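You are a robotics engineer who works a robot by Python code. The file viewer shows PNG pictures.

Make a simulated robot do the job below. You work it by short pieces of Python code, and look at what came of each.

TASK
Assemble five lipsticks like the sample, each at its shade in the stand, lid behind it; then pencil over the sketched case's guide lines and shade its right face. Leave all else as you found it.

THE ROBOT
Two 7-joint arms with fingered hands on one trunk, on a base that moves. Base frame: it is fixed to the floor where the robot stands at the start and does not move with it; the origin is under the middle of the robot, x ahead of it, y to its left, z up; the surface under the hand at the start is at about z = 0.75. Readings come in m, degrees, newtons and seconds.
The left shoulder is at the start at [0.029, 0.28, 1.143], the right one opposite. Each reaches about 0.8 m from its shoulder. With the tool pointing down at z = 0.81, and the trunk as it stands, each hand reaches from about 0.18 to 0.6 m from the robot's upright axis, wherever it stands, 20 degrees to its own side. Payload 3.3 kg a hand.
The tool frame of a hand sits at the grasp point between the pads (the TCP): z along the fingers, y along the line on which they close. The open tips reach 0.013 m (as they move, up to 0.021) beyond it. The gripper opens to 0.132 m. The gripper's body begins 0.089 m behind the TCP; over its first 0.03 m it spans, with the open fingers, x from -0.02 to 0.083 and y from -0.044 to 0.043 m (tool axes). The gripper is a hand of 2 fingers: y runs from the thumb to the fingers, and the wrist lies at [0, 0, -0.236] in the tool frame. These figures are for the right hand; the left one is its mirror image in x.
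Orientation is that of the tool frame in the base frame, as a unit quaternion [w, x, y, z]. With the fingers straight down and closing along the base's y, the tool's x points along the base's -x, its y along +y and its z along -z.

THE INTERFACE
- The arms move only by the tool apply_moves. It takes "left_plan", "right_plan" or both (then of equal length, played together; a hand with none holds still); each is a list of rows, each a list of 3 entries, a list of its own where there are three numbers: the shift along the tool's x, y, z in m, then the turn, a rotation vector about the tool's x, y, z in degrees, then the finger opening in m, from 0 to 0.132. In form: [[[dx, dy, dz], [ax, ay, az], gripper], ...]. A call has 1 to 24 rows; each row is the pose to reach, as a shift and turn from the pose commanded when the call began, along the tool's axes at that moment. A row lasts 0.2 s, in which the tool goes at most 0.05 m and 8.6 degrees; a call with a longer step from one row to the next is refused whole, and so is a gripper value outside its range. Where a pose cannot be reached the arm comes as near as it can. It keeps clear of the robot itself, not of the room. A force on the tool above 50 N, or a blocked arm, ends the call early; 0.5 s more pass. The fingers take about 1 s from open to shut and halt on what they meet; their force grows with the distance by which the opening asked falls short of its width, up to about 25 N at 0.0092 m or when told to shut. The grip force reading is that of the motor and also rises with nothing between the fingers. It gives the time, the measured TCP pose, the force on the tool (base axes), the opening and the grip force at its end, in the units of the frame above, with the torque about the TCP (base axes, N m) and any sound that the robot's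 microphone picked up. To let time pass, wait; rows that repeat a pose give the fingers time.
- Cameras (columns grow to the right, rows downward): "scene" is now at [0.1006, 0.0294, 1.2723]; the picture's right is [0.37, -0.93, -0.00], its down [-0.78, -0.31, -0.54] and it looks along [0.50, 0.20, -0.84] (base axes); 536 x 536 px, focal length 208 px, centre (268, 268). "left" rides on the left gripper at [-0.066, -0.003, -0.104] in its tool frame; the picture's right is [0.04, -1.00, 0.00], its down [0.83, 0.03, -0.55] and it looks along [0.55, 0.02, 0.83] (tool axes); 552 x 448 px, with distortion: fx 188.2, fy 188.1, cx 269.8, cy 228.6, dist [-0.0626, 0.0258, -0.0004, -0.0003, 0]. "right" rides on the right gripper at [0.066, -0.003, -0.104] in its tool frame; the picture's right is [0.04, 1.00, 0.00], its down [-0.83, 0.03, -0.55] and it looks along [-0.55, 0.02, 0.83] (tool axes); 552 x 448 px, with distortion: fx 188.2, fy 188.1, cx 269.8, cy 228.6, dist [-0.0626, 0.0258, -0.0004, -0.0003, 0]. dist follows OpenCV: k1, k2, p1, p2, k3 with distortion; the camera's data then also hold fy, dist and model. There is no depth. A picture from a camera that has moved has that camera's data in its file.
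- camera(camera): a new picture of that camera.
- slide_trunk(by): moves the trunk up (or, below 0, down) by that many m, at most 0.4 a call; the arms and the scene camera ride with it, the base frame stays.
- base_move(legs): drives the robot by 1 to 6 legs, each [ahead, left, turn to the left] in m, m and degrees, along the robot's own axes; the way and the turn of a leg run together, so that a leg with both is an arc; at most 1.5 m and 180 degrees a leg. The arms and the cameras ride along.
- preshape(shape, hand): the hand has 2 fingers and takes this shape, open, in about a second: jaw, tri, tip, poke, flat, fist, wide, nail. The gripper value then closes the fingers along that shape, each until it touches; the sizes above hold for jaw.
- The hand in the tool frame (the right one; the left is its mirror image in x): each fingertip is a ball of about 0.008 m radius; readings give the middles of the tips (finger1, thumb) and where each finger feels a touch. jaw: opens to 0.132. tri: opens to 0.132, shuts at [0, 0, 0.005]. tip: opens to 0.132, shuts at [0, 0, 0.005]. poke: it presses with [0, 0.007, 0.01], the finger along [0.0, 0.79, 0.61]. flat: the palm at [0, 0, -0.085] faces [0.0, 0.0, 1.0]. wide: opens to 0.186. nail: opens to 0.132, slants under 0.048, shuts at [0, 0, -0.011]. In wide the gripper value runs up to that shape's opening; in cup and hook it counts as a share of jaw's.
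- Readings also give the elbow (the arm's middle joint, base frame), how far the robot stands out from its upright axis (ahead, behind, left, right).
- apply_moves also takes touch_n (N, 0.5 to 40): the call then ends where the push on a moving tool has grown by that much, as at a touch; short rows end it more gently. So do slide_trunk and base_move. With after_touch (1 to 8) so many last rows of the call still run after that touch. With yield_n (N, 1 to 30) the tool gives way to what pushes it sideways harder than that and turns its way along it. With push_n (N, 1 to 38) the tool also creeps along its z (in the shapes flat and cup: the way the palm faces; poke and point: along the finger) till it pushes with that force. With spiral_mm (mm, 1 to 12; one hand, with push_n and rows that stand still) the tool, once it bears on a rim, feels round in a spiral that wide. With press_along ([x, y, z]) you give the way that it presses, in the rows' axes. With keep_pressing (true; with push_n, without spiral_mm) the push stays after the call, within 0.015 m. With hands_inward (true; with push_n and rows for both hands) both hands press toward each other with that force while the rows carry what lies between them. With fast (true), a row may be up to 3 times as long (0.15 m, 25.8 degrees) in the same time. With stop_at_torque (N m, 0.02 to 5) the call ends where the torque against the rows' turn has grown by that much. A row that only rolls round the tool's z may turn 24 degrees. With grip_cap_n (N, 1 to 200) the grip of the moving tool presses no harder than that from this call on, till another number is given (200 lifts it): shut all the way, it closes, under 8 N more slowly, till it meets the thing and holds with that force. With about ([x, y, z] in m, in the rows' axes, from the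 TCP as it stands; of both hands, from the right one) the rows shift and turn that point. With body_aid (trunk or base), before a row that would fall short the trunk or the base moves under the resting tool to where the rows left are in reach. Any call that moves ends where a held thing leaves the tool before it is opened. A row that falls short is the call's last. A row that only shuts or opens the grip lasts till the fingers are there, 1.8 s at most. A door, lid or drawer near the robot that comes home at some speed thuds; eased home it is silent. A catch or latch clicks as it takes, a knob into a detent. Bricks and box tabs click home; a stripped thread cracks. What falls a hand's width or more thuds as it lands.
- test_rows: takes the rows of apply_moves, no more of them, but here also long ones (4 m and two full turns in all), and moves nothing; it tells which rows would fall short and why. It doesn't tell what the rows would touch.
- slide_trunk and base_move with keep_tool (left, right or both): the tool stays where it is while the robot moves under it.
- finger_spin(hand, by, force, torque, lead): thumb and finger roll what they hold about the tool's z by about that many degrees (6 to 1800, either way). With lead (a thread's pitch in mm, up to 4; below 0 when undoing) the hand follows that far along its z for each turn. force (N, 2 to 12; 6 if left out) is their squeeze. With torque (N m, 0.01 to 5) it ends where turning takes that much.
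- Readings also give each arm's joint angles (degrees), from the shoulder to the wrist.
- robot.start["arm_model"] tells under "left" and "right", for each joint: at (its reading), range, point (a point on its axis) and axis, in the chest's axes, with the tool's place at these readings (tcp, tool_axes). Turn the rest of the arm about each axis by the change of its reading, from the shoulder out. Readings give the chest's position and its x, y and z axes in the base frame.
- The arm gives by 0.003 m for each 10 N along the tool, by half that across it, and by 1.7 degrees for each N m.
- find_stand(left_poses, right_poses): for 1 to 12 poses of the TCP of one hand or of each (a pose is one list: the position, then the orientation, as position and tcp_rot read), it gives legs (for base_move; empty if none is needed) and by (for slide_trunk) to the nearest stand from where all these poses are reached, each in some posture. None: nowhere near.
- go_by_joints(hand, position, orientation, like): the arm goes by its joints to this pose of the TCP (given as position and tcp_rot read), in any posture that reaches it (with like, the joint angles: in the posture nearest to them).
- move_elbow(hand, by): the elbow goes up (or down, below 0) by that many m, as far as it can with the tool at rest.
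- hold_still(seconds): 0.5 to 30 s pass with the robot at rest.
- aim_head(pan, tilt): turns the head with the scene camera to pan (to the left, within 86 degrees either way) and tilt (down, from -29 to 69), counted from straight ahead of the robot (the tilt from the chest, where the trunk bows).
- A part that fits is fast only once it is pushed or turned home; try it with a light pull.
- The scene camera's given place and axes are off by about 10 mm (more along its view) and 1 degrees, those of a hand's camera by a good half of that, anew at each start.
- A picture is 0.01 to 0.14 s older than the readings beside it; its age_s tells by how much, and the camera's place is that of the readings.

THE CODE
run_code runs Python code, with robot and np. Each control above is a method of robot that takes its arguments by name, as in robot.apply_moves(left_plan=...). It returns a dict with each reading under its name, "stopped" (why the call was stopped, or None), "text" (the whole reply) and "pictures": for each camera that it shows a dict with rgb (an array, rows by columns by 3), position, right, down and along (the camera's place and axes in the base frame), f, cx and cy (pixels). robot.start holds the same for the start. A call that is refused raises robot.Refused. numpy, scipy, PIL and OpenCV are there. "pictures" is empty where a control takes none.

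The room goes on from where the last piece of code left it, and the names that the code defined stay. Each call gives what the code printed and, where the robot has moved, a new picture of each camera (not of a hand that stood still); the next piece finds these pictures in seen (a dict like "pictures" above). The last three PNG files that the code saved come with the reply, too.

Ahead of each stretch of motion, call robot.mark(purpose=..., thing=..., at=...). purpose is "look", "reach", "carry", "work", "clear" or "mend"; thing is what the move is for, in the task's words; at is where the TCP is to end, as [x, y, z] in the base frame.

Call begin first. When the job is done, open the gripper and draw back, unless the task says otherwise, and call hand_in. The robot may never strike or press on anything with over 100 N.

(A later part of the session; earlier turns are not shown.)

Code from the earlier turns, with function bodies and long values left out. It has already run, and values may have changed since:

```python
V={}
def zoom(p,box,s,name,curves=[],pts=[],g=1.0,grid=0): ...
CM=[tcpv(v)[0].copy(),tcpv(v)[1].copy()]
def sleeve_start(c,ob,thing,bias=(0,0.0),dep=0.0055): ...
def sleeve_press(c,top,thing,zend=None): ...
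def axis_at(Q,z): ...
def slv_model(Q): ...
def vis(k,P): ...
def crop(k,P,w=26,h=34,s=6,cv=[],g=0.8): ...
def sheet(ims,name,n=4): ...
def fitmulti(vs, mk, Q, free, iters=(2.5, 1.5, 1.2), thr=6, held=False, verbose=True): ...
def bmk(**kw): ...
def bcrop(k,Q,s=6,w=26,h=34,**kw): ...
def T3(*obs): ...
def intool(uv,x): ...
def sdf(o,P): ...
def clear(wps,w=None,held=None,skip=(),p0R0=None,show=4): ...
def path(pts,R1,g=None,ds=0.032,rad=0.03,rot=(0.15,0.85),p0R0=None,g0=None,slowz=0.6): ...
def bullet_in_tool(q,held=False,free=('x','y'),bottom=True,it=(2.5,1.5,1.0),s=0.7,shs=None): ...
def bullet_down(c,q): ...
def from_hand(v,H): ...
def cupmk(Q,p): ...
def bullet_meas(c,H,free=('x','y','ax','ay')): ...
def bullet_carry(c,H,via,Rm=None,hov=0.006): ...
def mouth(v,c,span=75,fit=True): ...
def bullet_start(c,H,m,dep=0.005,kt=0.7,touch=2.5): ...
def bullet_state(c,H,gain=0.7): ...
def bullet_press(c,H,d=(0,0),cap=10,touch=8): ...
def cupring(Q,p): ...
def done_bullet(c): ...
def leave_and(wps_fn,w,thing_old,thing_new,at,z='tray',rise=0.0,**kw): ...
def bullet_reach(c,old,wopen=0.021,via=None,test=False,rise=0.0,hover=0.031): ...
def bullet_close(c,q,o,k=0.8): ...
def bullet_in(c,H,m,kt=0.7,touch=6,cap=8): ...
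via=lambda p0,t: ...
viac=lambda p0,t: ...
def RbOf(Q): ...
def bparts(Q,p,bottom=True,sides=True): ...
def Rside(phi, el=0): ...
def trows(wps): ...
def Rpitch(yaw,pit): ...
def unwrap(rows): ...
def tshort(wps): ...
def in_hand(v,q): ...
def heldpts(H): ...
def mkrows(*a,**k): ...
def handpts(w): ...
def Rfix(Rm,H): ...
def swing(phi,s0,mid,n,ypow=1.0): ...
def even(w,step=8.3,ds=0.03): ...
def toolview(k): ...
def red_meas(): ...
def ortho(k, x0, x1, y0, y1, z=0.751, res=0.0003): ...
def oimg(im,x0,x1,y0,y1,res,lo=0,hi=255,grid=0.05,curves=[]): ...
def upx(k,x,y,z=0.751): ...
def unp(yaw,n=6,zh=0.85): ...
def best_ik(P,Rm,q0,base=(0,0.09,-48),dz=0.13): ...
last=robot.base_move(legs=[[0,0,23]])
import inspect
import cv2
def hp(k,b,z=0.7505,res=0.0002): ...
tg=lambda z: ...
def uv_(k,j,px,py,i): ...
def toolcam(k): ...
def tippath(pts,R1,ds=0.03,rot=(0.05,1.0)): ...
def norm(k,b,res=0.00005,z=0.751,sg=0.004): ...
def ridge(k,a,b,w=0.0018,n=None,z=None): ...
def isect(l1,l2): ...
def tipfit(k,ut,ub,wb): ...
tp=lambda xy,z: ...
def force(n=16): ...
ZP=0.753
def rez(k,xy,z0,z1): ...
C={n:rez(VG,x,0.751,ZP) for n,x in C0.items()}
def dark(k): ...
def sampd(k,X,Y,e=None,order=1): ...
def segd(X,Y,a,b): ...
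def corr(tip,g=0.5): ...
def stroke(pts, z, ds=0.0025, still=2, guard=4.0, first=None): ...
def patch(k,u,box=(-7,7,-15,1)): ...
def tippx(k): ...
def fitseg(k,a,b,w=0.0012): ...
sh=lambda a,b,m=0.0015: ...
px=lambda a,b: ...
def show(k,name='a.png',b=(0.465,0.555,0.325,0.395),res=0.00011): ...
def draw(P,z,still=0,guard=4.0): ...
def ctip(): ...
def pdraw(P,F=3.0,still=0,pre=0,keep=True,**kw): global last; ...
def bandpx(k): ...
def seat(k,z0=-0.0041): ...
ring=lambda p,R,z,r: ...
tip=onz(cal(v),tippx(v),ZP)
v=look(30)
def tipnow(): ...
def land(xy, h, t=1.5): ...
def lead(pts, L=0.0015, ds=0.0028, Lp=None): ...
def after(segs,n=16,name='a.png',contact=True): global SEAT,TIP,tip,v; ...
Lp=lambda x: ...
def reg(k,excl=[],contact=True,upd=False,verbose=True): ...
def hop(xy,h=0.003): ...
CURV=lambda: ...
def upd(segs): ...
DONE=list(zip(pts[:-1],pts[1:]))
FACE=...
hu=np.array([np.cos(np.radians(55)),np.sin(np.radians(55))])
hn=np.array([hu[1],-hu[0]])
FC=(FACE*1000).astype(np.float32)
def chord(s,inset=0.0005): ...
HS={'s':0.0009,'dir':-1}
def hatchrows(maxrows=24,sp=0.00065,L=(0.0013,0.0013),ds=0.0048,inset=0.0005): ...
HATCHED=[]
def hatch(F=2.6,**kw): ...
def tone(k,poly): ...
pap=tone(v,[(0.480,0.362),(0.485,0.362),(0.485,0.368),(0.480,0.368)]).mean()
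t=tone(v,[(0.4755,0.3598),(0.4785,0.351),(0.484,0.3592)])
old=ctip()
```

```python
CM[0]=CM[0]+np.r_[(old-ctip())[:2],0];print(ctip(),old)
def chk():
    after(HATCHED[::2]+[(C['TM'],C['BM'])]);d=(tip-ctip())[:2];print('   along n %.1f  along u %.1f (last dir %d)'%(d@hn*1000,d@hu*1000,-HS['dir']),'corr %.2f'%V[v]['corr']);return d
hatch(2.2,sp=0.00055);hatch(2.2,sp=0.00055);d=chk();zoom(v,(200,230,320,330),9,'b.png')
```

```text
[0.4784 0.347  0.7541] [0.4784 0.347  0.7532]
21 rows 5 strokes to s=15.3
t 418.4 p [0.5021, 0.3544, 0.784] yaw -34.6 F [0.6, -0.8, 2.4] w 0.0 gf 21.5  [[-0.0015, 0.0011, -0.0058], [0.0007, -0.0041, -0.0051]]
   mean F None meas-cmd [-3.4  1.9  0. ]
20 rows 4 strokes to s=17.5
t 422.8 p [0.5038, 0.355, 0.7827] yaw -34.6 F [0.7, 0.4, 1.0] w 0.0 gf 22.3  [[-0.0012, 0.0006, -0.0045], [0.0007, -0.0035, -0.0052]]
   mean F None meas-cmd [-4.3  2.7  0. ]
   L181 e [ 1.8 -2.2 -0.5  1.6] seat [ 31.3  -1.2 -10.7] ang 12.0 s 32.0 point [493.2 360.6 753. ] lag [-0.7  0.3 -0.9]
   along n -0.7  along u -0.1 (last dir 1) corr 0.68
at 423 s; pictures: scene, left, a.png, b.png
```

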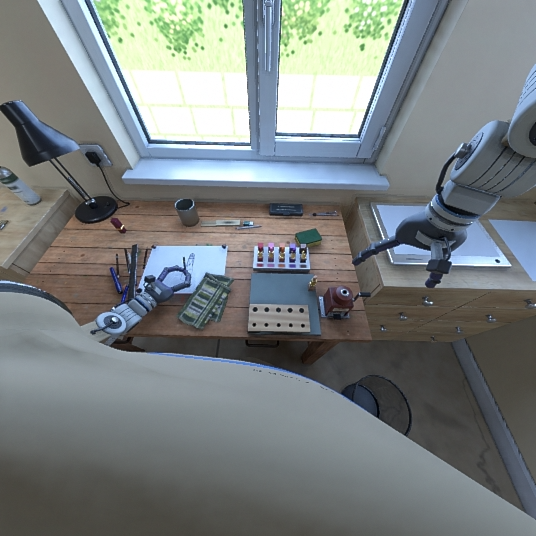

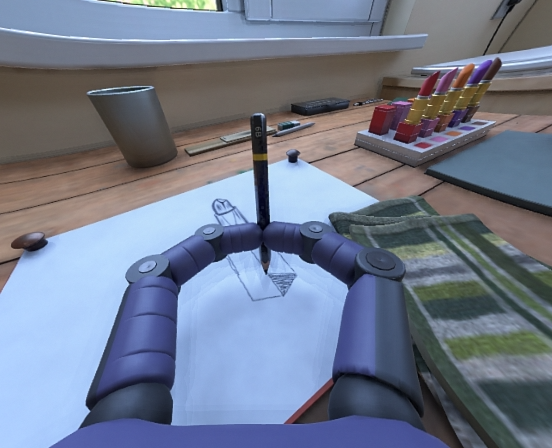

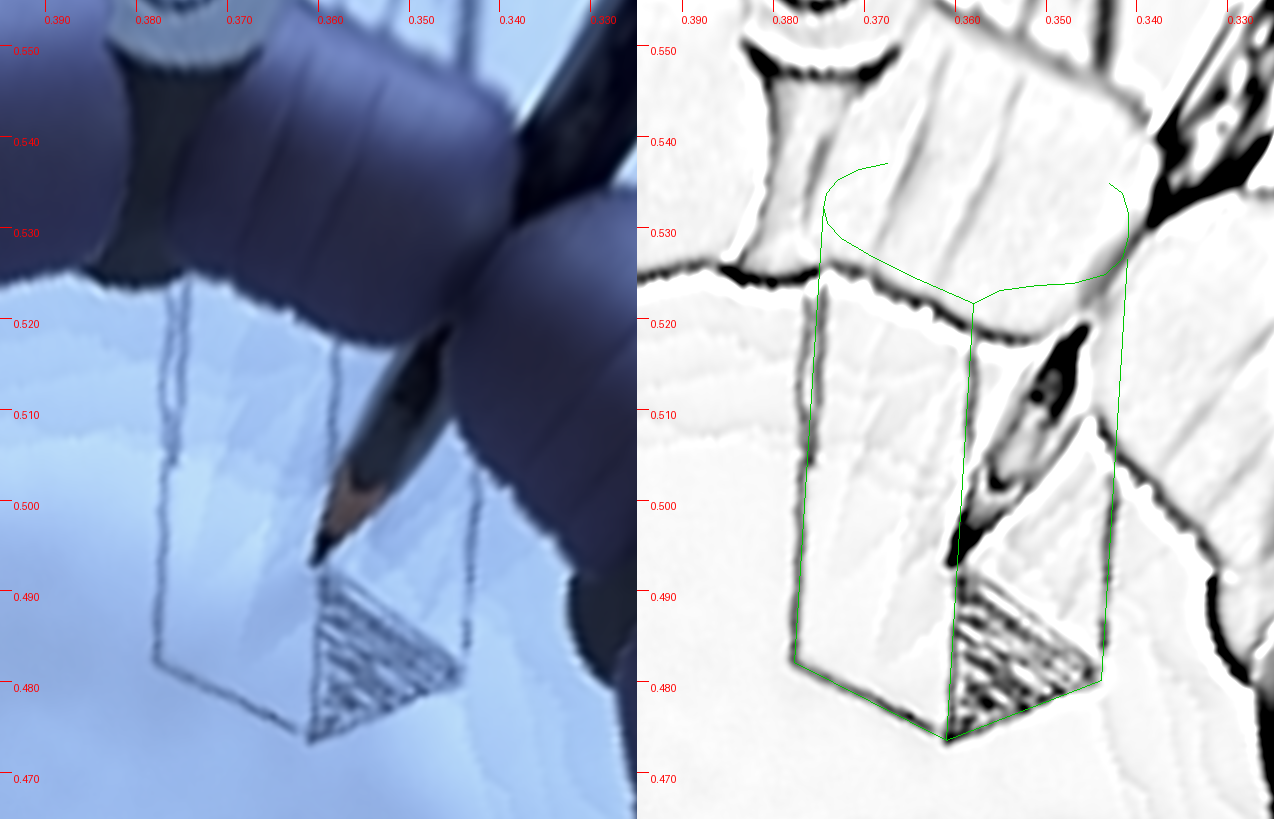

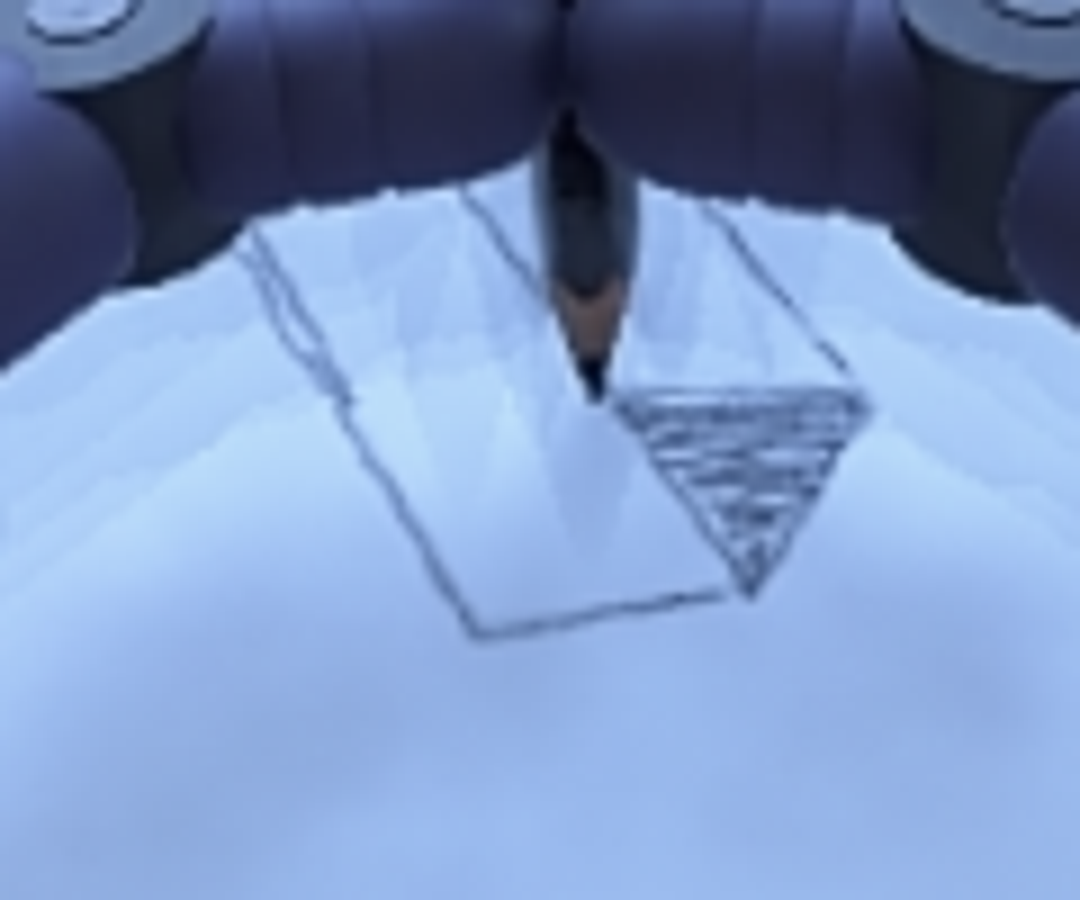

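```python
def hatch(F=2.3,**kw):
    P,segs,s,dr=hatchrows(**kw)
    if not P: print('done');return False
    P[-1]=P[-1]+dr*hu*0.0008
    print(len(P),'rows',len(segs),'strokes to s=%.1f'%(s*1000));pdraw(P,F)
    if not last['stopped']: HS['s'],HS['dir']=s,dr;HATCHED.extend(segs)
    return not last['stopped']
hatch(2.3,sp=0.00055,ds=0.006) and hatch(2.3,sp=0.00055,ds=0.006);d=chk();zoom(v,(200,230,320,330),9,'b.png')
```

```text
24 rows 6 strokes to s=20.8
t 427.9 p [0.5078, 0.3539, 0.7827] yaw -34.4 F [-0.9, -2.0, 3.9] w 0.0 gf 22.1  [[-0.0008, 0.0013, -0.0053], [0.0007, -0.0033, -0.0049]]
   mean F None meas-cmd [-3.7  2.4  0. ]
24 rows 6 strokes to s=24.1
t 433.2 p [0.5126, 0.3535, 0.7829] yaw -34.5 F [-1.2, -1.1, 3.4] w 0.0 gf 21.2  [[-0.0007, 0.0011, -0.0049], [-0.0002, -0.0042, -0.0048]]
   mean F None meas-cmd [-2.8  2.3  0. ]
   L182 e [ 1.9 -3.  -1.9  5.6] seat [ 30.7  -1.5 -11.6] ang 13.7 s 31.6 point [500.  358.3 753. ] lag [-1.1 -0.9 -1.1]
   along n -0.4  along u -1.4 (last dir 1) corr 0.65
at 433 s; pictures: scene, left, a.png, b.png
```

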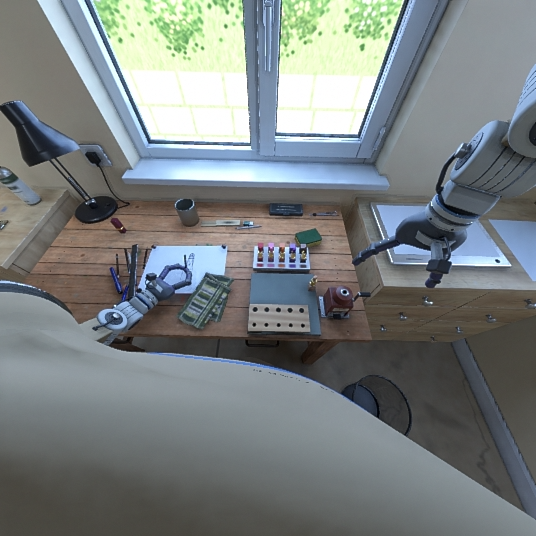

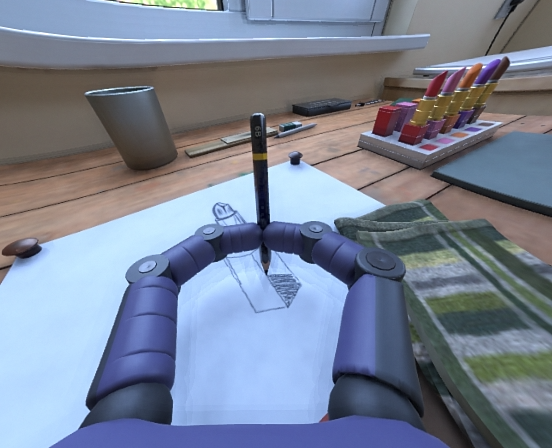

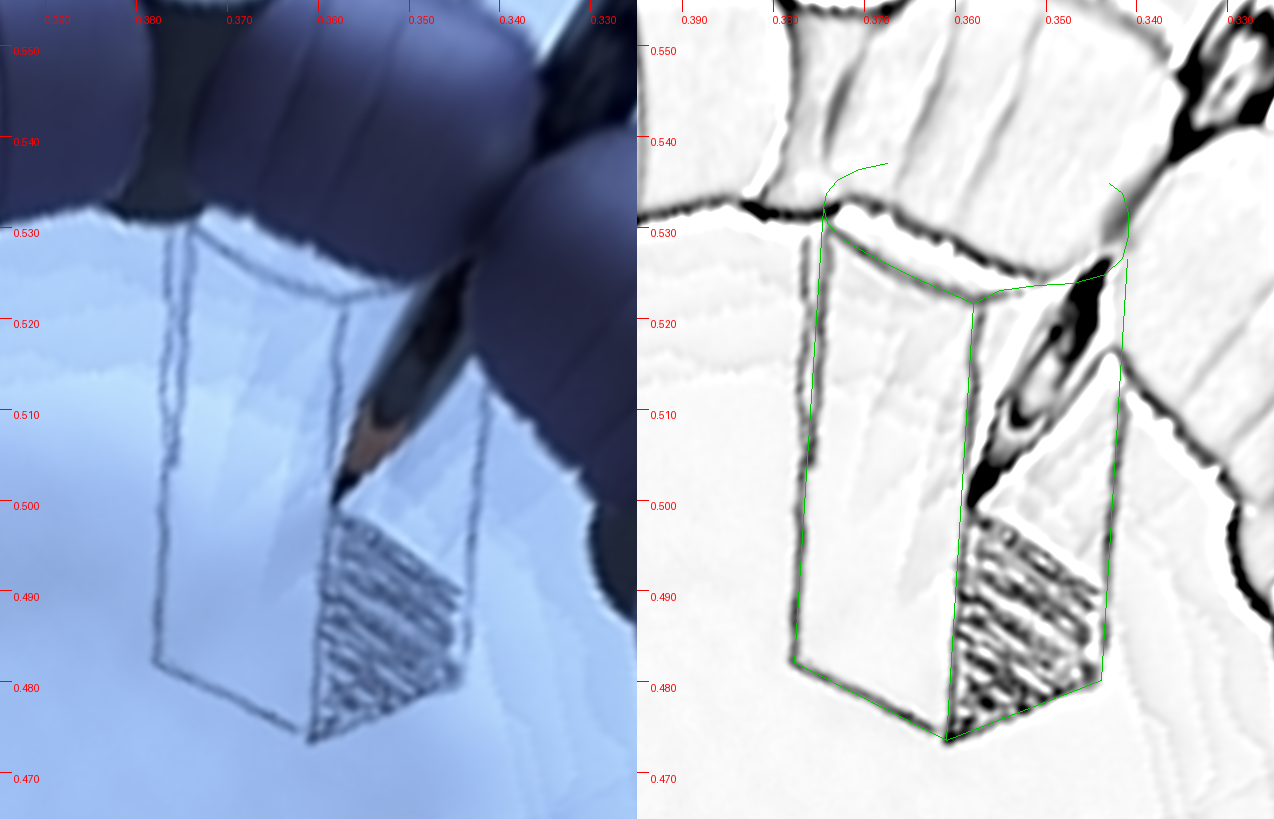

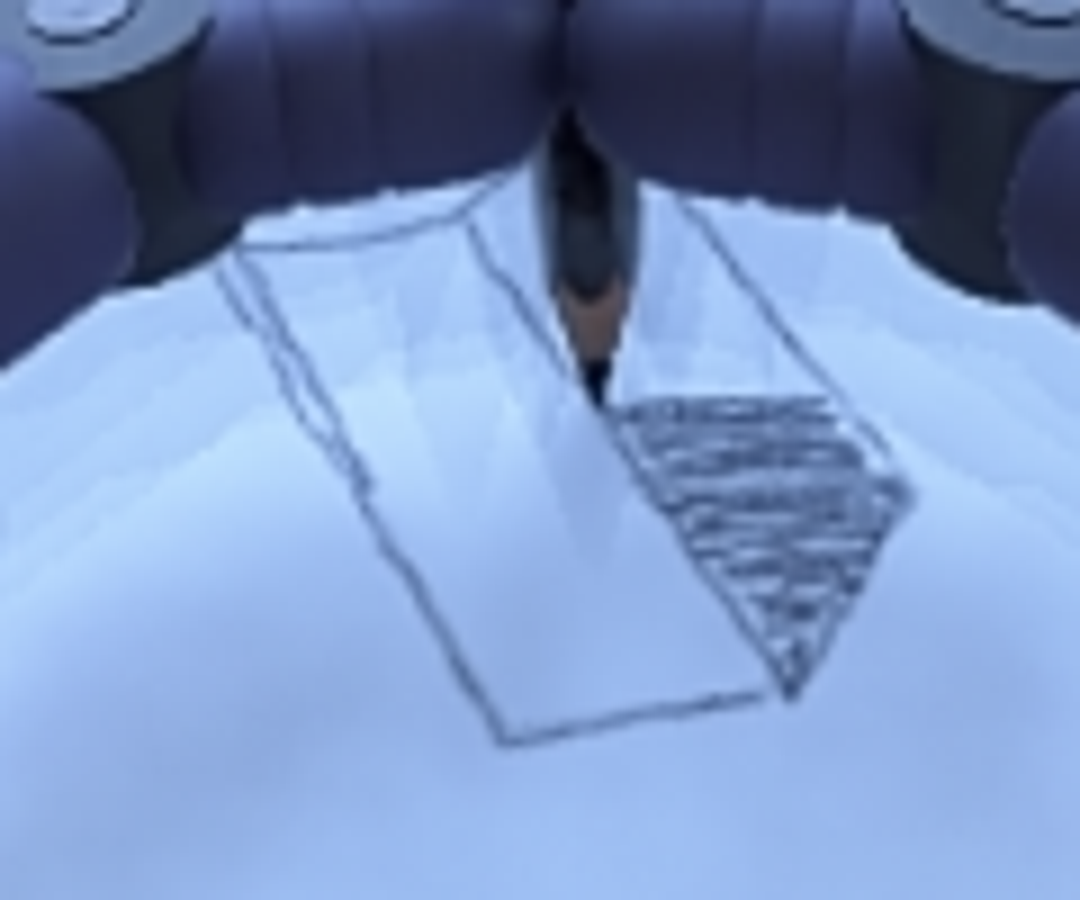

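```python
def hatch(F=2.3,cut=0.0013,**kw):
    P,segs,s,dr=hatchrows(**kw)
    if not P: print('done');return False
    P[-1]=P[-1]+dr*hu*cut
    print(len(P),'rows',len(segs),'strokes to s=%.1f'%(s*1000));pdraw(P,F)
    if not last['stopped']: HS['s'],HS['dir']=s,dr;HATCHED.extend(segs)
    return not last['stopped']
KW=dict(sp=0.00055,ds=0.0063,L=(0.0023,0.0017))
hatch(2.2,**KW) and hatch(2.2,**KW);d=chk();zoom(v,(200,240,330,350),8,'b.png')
```

```text
24 rows 6 strokes to s=27.4
t 438.4 p [0.5148, 0.354, 0.7817] yaw -34.4 F [0.4, -0.4, 0.9] w 0.0 gf 21.8  [[-0.0006, 0.0014, -0.0047], [0.0005, -0.0037, -0.0047]]
   mean F None meas-cmd [-4.4  3.1  0. ]
24 rows 6 strokes to s=30.7
t 443.7 p [0.5181, 0.3522, 0.7827] yaw -34.9 F [-0.5, -0.6, 0.7] w 0.0 gf 21.9  [[0.0, 0.0012, -0.0053], [0.0011, -0.0042, -0.0056]]
   mean F None meas-cmd [-4.9  1.6  0. ]
   L183 e [ 2.2 -3.4 -0.6  4.2] seat [ 31.   -1.4 -10.7] ang 12.1 s 31.7 point [507.  357.3 753. ] lag [-1.8 -1.2 -0.9]
   along n -0.7  along u -2.0 (last dir 1) corr 0.70
at 444 s; pictures: scene, left, a.png, b.png
```

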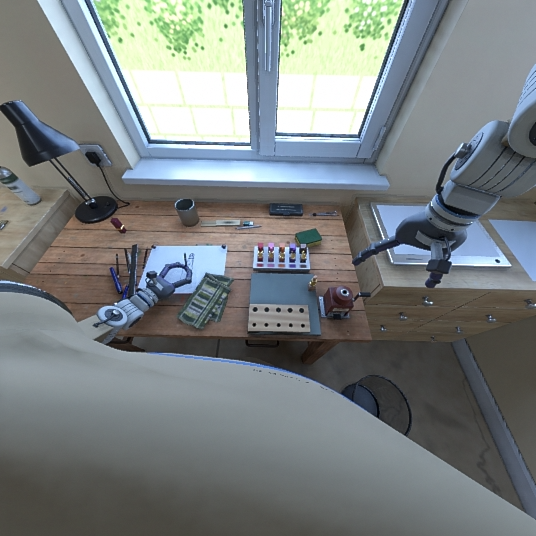

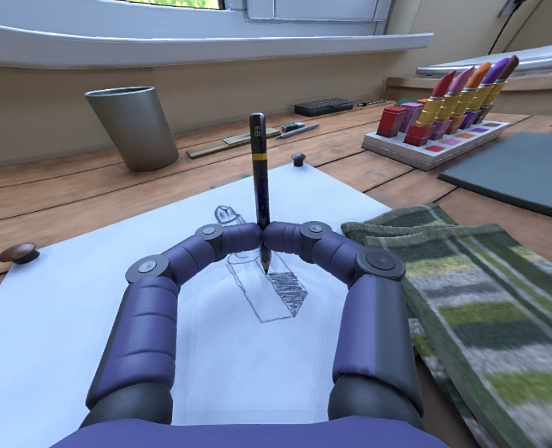

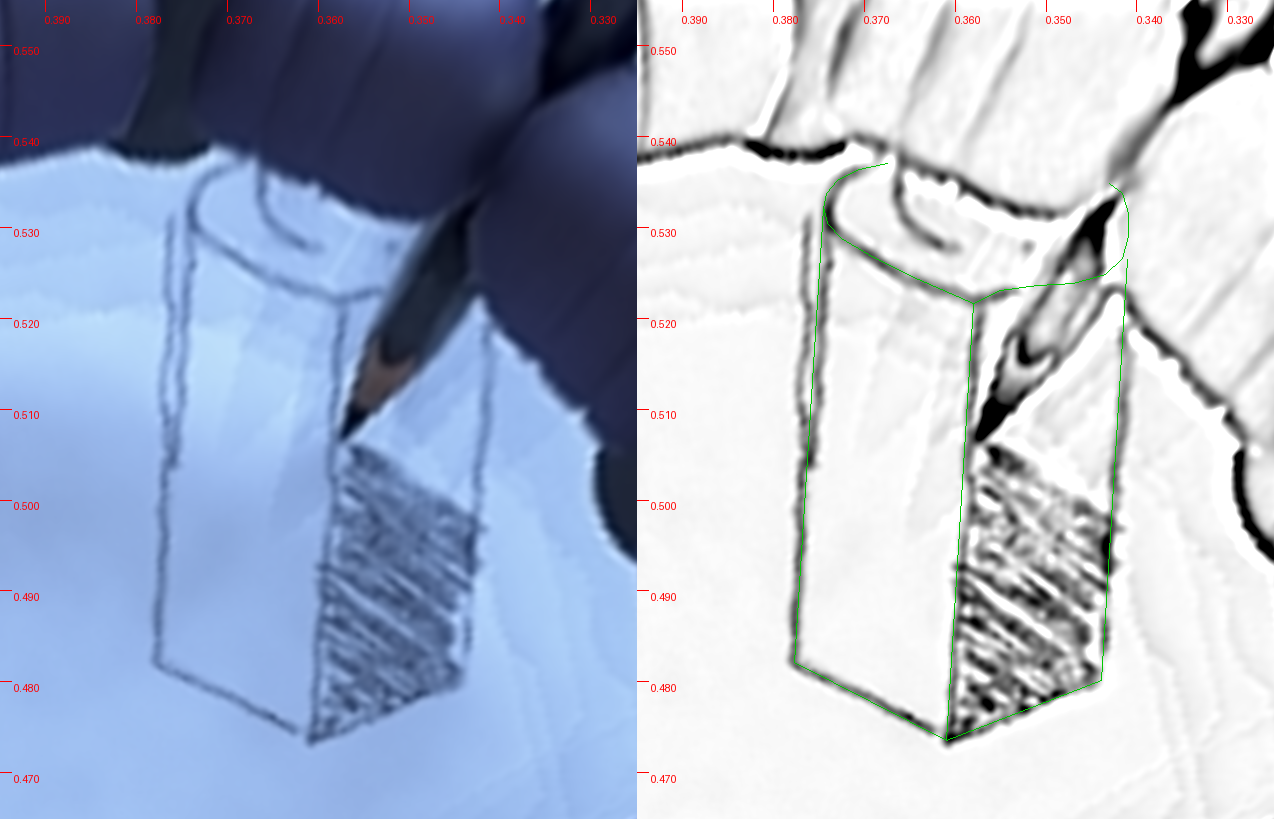

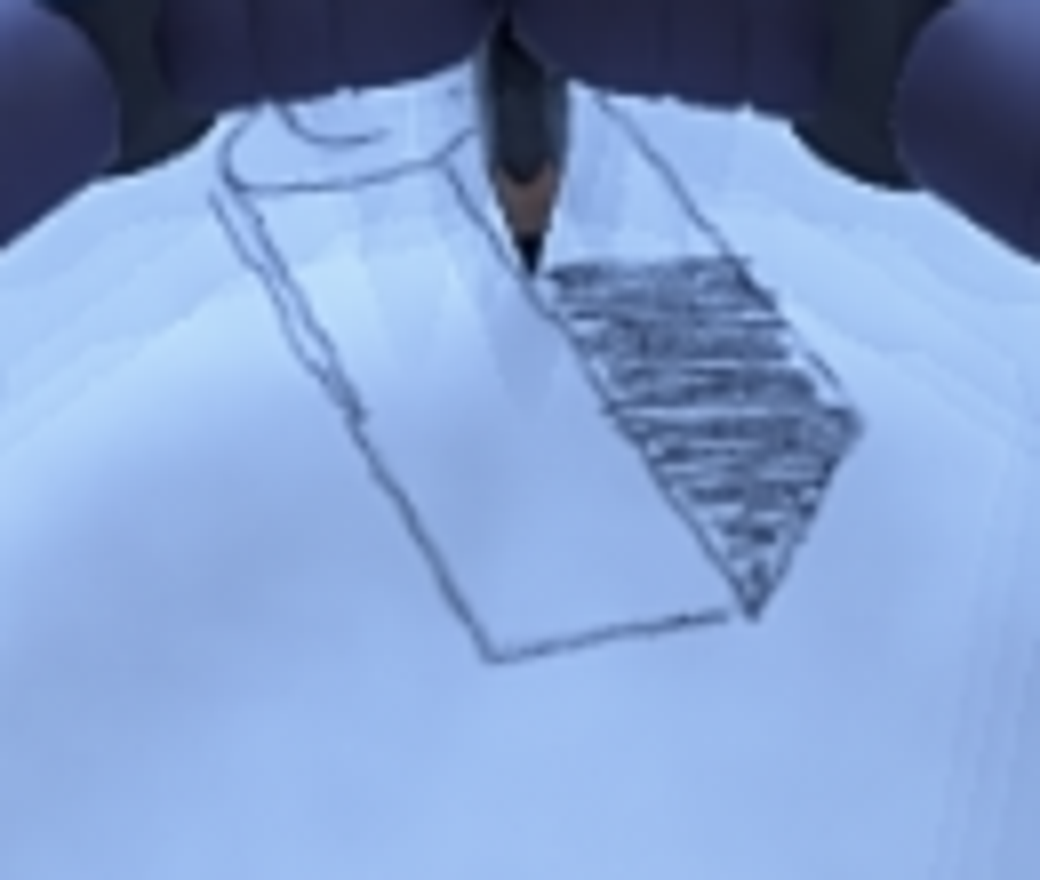

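```python
CM[0][:2]+=-0.0009*hu
hatch(2.2,**KW) and hatch(2.2,**KW);d=chk();zoom(v,(200,240,330,350),8,'b.png')
```

```text
24 rows 6 strokes to s=34.0
t 449.0 p [0.5239, 0.353, 0.7838] yaw -34.9 F [-0.5, -0.1, 1.3] w 0.0 gf 22.2  [[-0.0018, 0.0007, -0.0052], [0.0015, -0.004, -0.005]]
   mean F None meas-cmd [-3.   2.6  0. ]
24 rows 6 strokes to s=37.3
t 454.2 p [0.527, 0.3539, 0.7834] yaw -34.4 F [0.7, -1.3, 0.1] w 0.0 gf 22.0  [[0.0001, 0.0007, -0.0055], [0.001, -0.0039, -0.0054]]
   mean F None meas-cmd [-3.7  3.8  0. ]
   L184 e [ 1.1 -4.9 -1.6  4. ] seat [ 30.9  -1.2 -10.6] ang 11.9 s 31.6 point [515.3 357.3 753. ] lag [-1.2 -0.8 -1.6]
   along n -0.5  along u -1.3 (last dir 1) corr 0.34
at 454 s; pictures: scene, left, a.png, b.png
```

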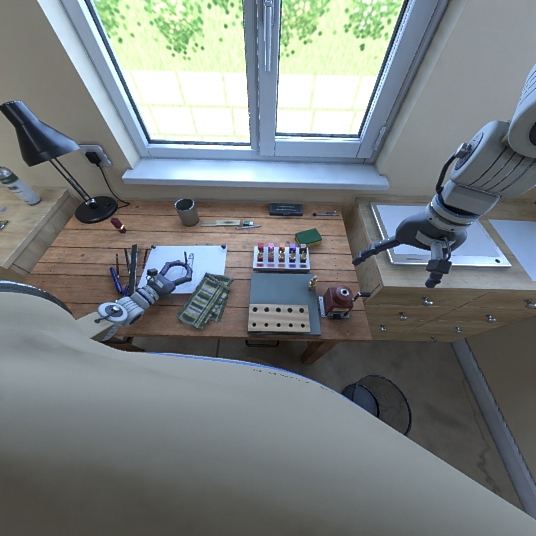

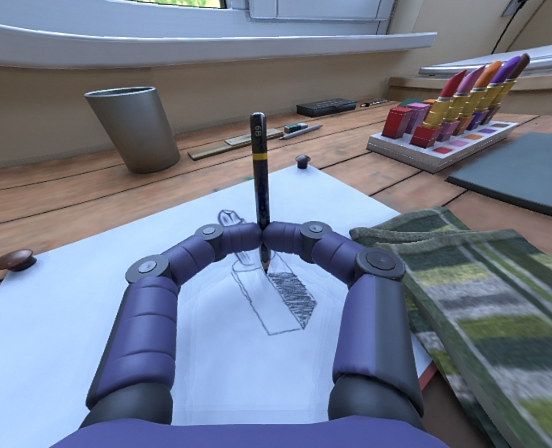

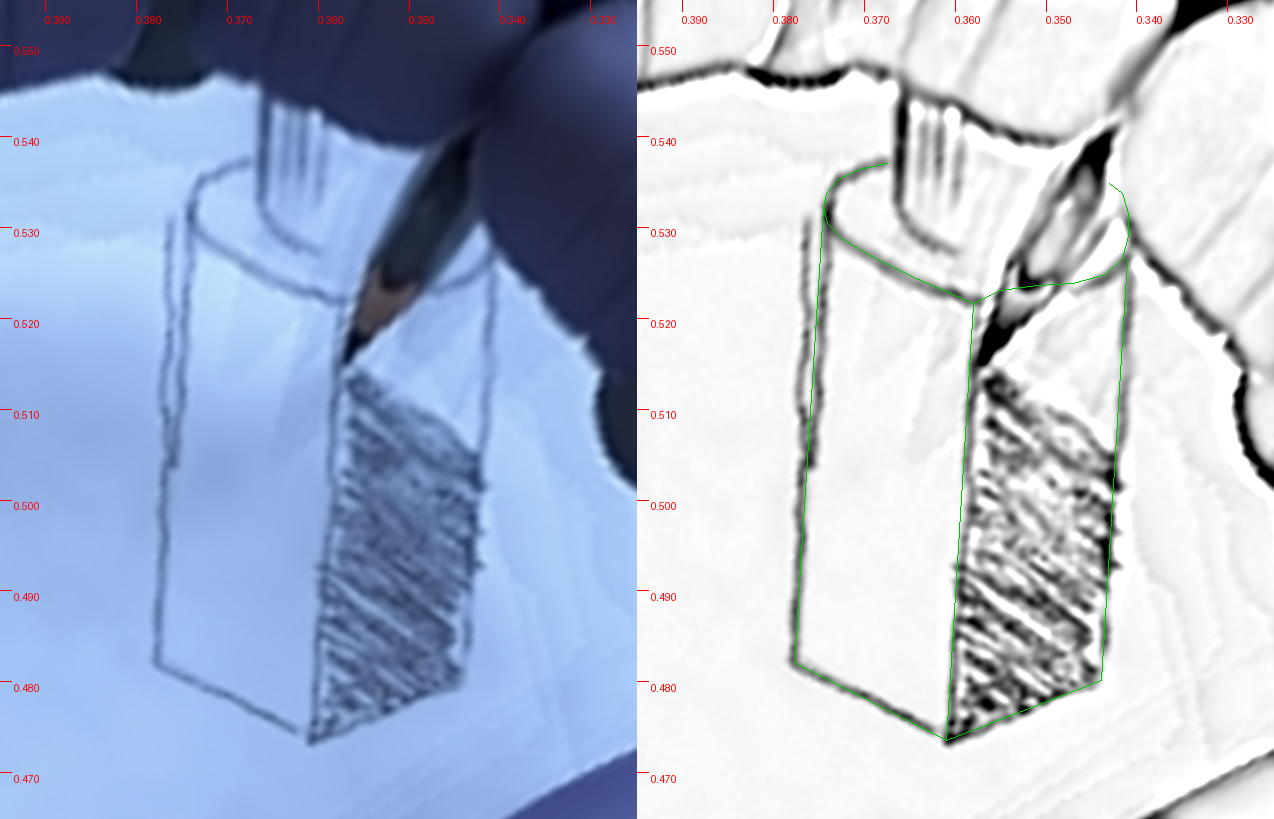

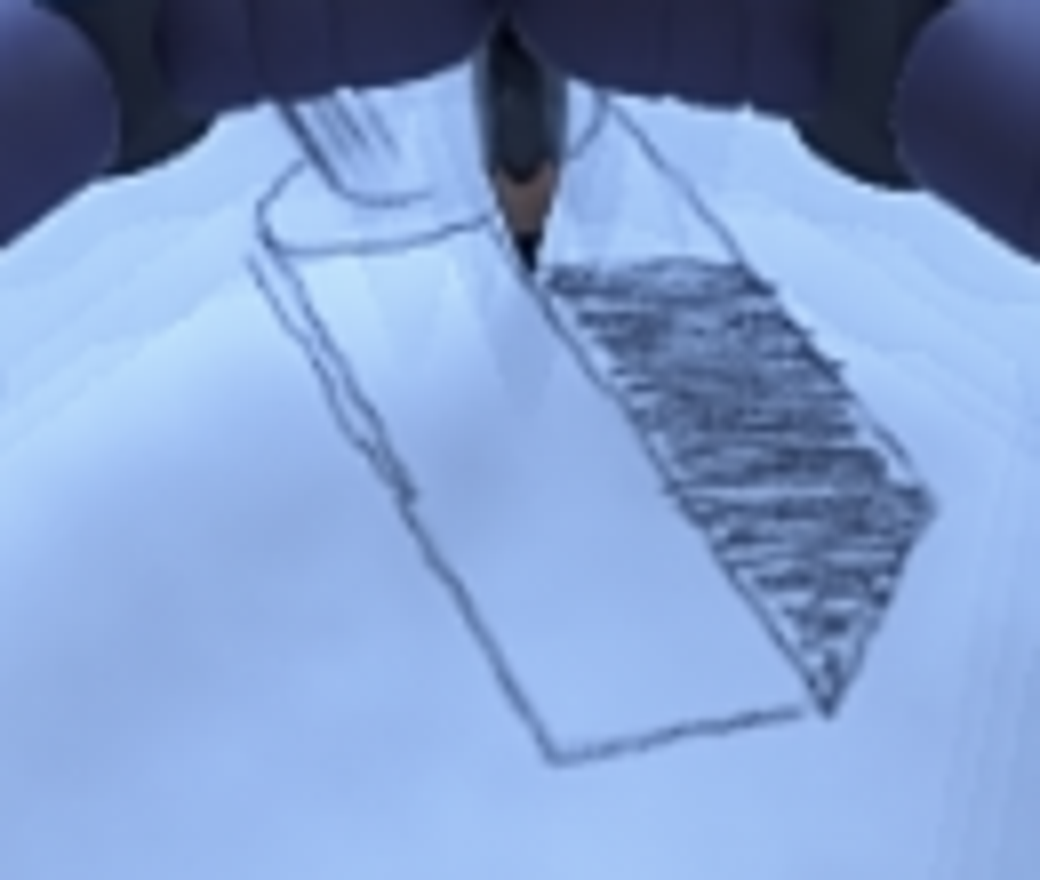

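```python
src=inspect.getsource(reg).replace("np.arange(-0.003,0.0041,0.0005)","EP[0]+np.arange(-0.003,0.0031,0.0005)").replace("for b in np.arange(-0.003,0.0031,0.0005)","for b in EP[1]+np.arange(-0.003,0.0031,0.0005)").replace("V[k]['corr']=best[0]","V[k]['corr']=best[0];EP[:]=s.x[:2]").replace("x[2]/0.002","(x[2]-0.003)/0.004")
EP=np.array([0.0015,-0.004]);exec(src)
CM[0][:2]+=-0.0009*hu
hatch(2.2,**KW);d=chk();zoom(v,(200,240,330,360),8,'b.png')
```

```text
24 rows 6 strokes to s=40.6
t 459.4 p [0.5302, 0.3526, 0.7819] yaw -34.5 F [0.0, -0.9, 3.1] w 0.0 gf 21.5  [[-0.0006, 0.001, -0.0049], [0.0018, -0.0052, -0.0054]]
   mean F None meas-cmd [-4.4  2.7  0. ]
   L185 e [ 1.8 -3.9  0.1  4.4] seat [ 30.8  -1.4 -10.9] ang 12.4 s 31.5 point [519.4 356.7 753. ] lag [-0.9 -1.2 -0.1]
   along n -0.0  along u -1.4 (last dir 1) corr 0.76
at 459 s; pictures: scene, left, a.png, b.png
```

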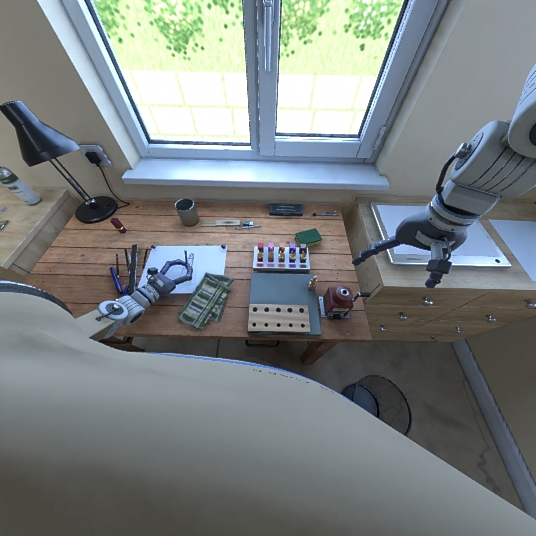

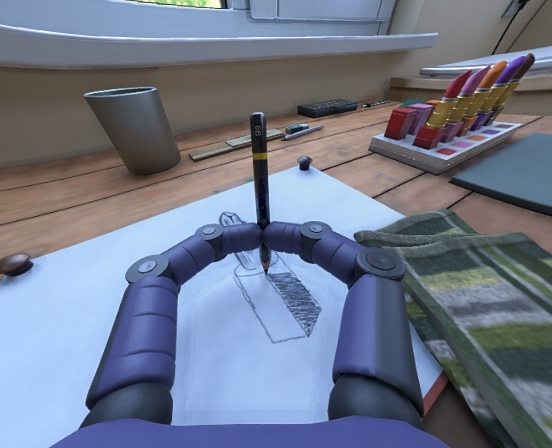

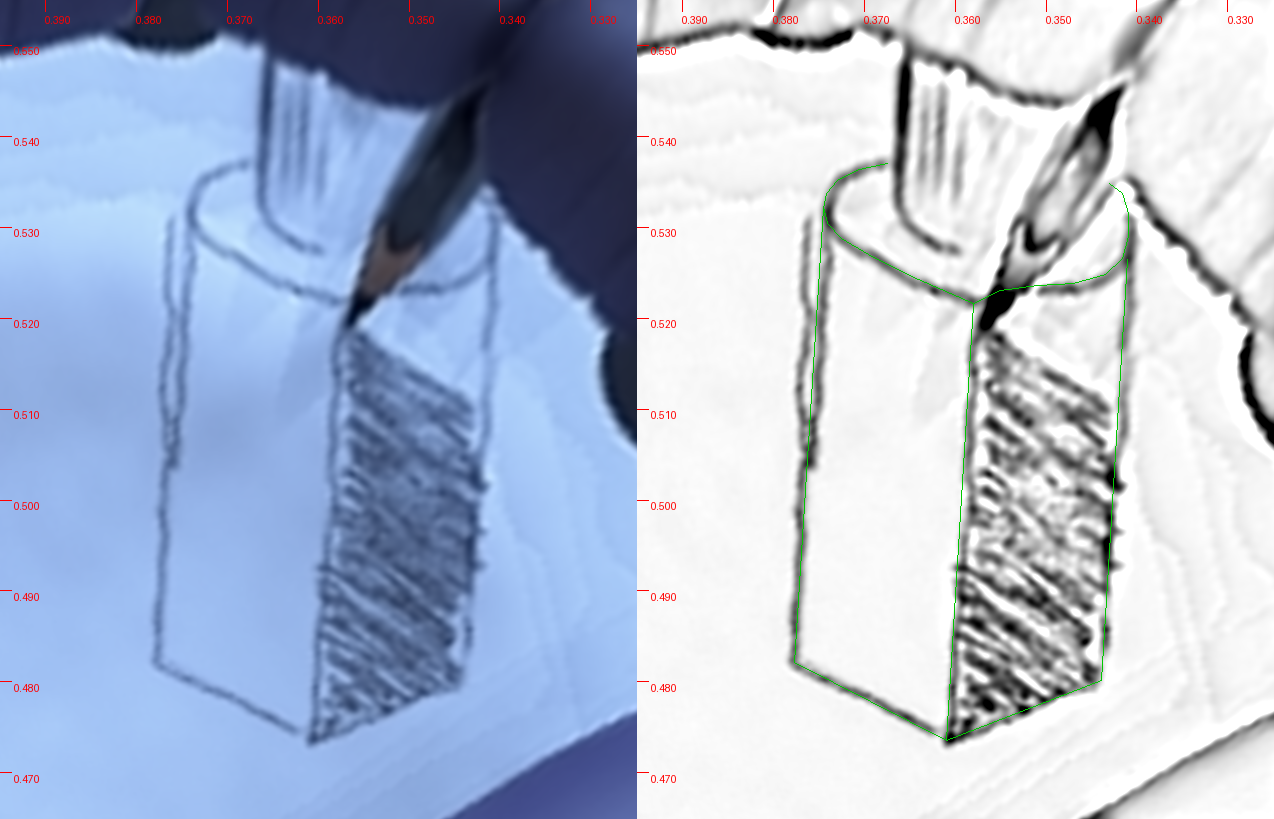

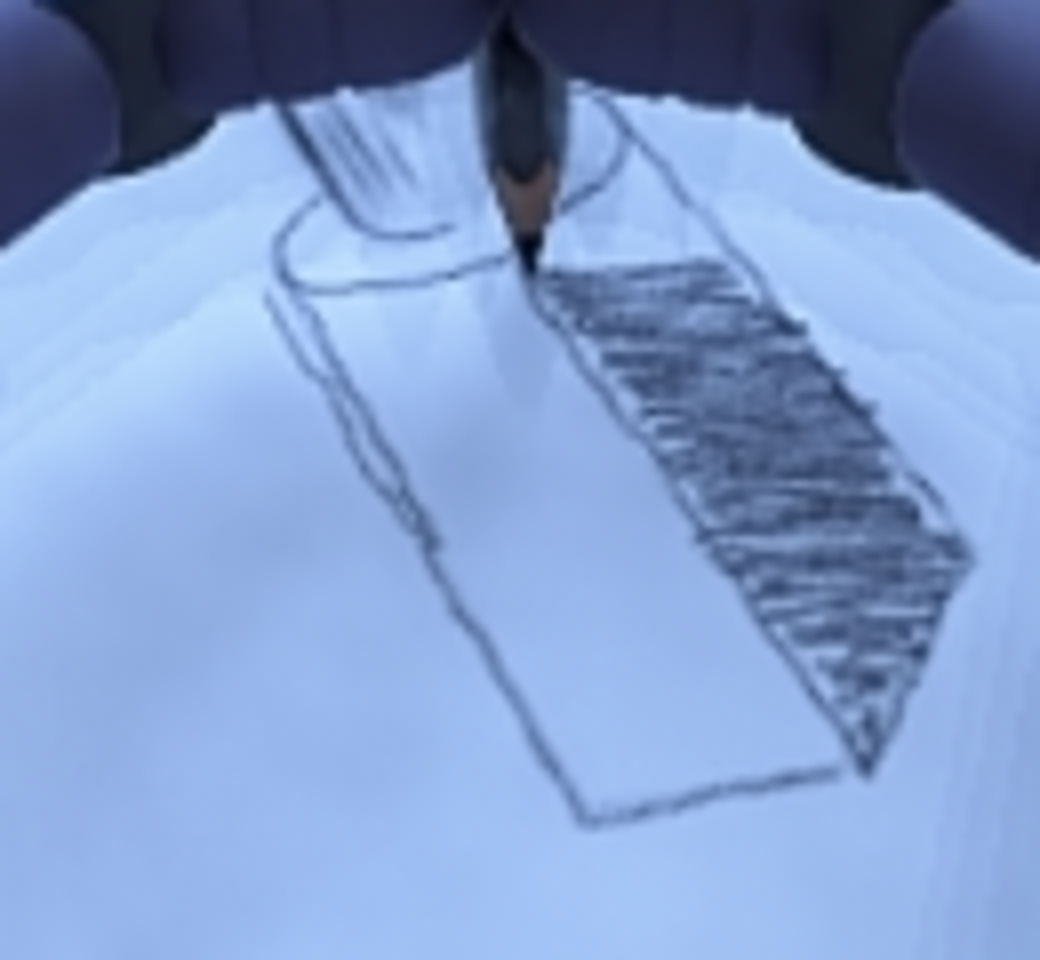

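```python
KW=dict(sp=0.00052,ds=0.006,L=(0.0023,0.0017))
hatch(2.2,**KW) and hatch(2.2,**KW);d=chk();zoom(v,(200,240,340,370),7,'b.png')
```

```text
24 rows 6 strokes to s=43.8
t 464.6 p [0.5329, 0.3505, 0.7826] yaw -34.4 F [0.2, -1.4, 1.4] w 0.0 gf 21.9  [[-0.0015, 0.0014, -0.0045], [0.0002, -0.0035, -0.0051]]
   mean F None meas-cmd [-3.6  3.4  0. ]
23 rows 8 strokes to s=47.9
t 469.6 p [0.5341, 0.3453, 0.7817] yaw -34.9 F [-0.2, 0.2, 1.6] w 0.0 gf 22.1  [[-0.0002, 0.0008, -0.0055], [0.0009, -0.0038, -0.0044]]
   mean F None meas-cmd [-3.1  4.5  0. ]
   L186 e [ 1.7 -4.8 -0.9  4.7] seat [ 31.   -1.1 -10.1] ang 10.9 s 31.5 point [522.6 347.8 753. ] lag [-0.3 -1.   0.1]
   along n 0.3  along u -1.0 (last dir 1) corr 0.65
at 470 s; pictures: scene, left, a.png, b.png
```

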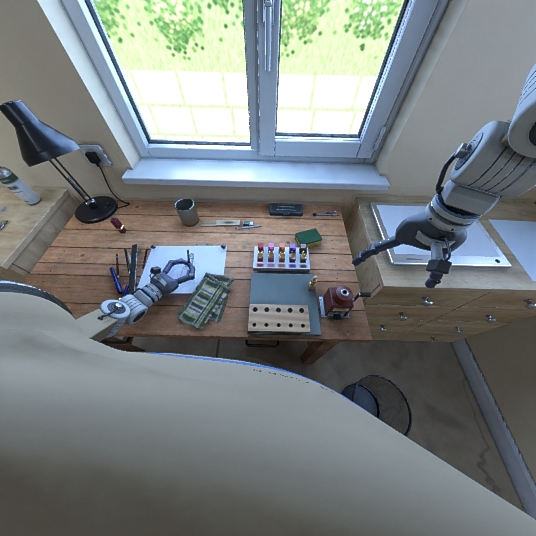

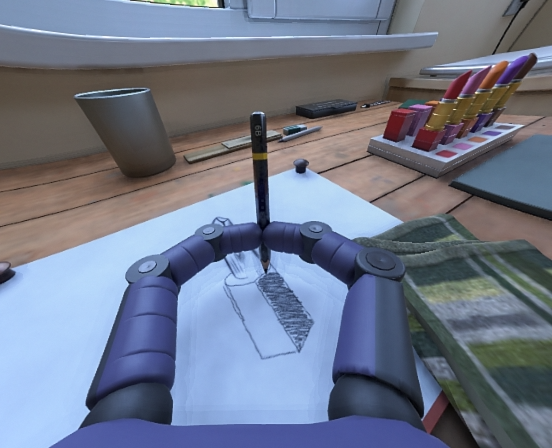

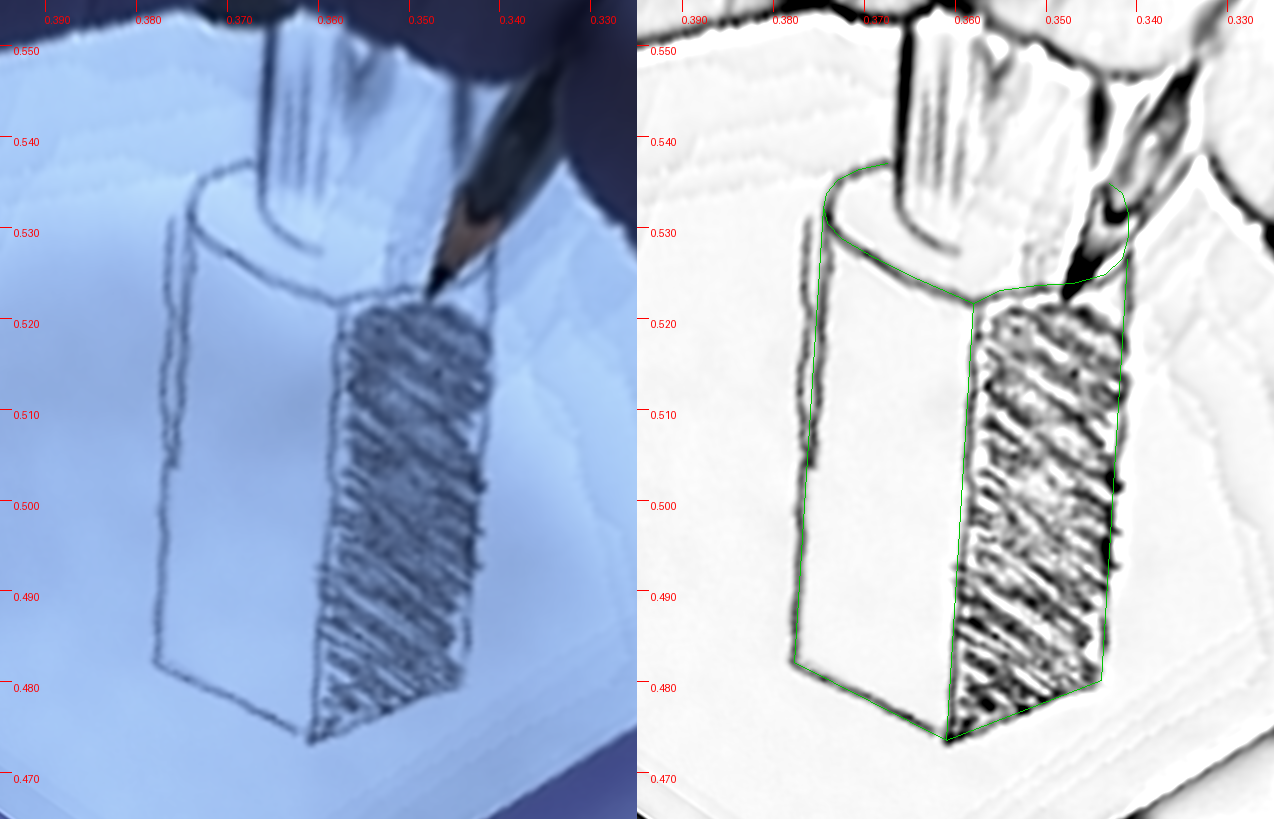

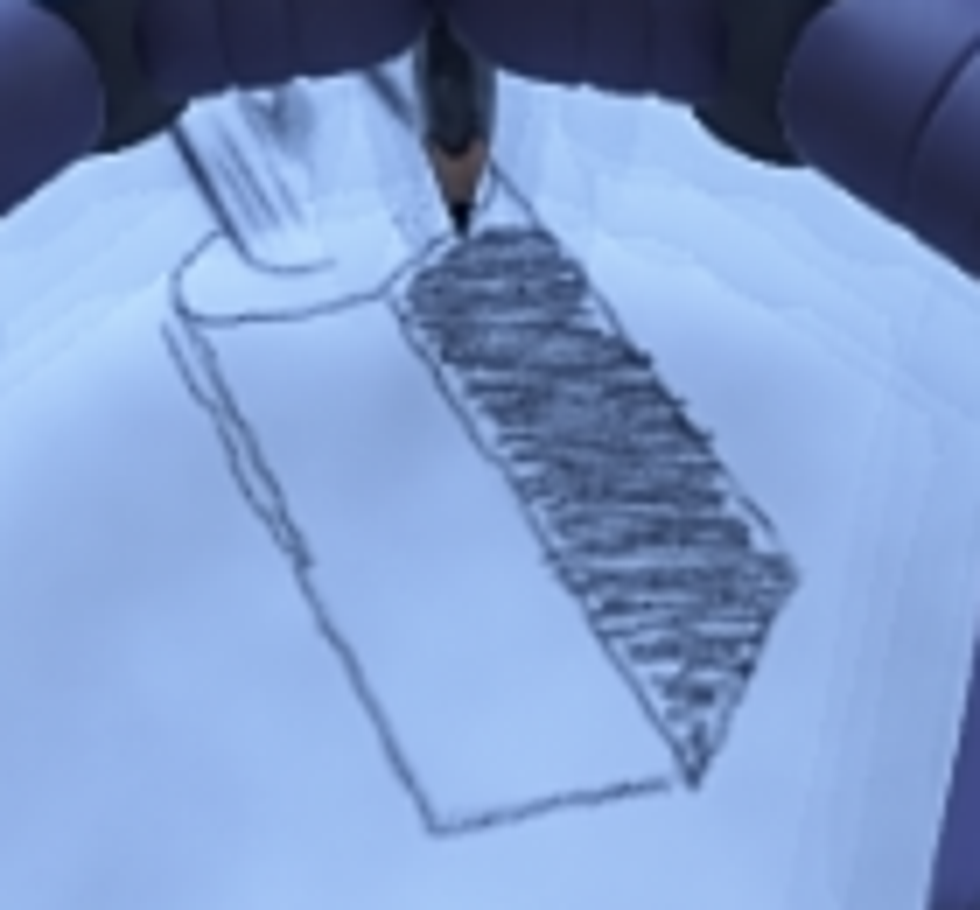

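```python
CM[0][:2]+=-0.0004*hu
hatch(2.2,sp=0.00052,ds=0.005,L=(0.0018,0.0015),cut=0.0008,maxrows=18);d=chk()
pts=[tip[:2],np.array([0.5228,0.3445]),np.array([0.5220,0.348]),np.array([0.5217,0.352]),np.array([0.5209,0.3562])]
P=lead(pts,L=0.0014,ds=0.003);pdraw(P,2.4);d=chk();zoom(v,(200,240,340,370),7,'b.png')
```

```text
18 rows 9 strokes to s=52.6
t 473.6 p [0.5351, 0.3379, 0.782] yaw -35.0 F [-0.8, 1.1, 2.9] w 0.0 gf 22.0  [[0.0003, 0.0007, -0.0066], [-0.001, -0.0038, -0.0052]]
   mean F None meas-cmd [-2.3  4.8  0. ]
   L187 e [ 1.5 -4.4 -0.7  2.5] seat [ 30.8  -0.7 -10.4] ang 11.6 s 31.5 point [523.8 342.2 753. ] lag [ 0.6  1.1 -0.2]
   along n -0.2  along u 1.3 (last dir -1) corr 0.57
t 475.2 p [0.5314, 0.3534, 0.7837] yaw -34.8 F [0.9, -0.7, 0.9] w 0.0 gf 22.5  [[-0.0001, 0.0009, -0.0051], [0.0003, -0.004, -0.0046]]
   mean F None meas-cmd [-3.5  3.8  0. ]
   L188 e [ 2.2 -4.6 -1.5  4.7] seat [ 31.   -1.1 -10. ] ang 10.8 s 31.5 point [521.5 356.8 753. ] lag [ 0.8 -0.8 -1.9]
   along n 1.1  along u -0.2 (last dir -1) corr 0.74
at 475 s; pictures: scene, left, a.png, b.png
```

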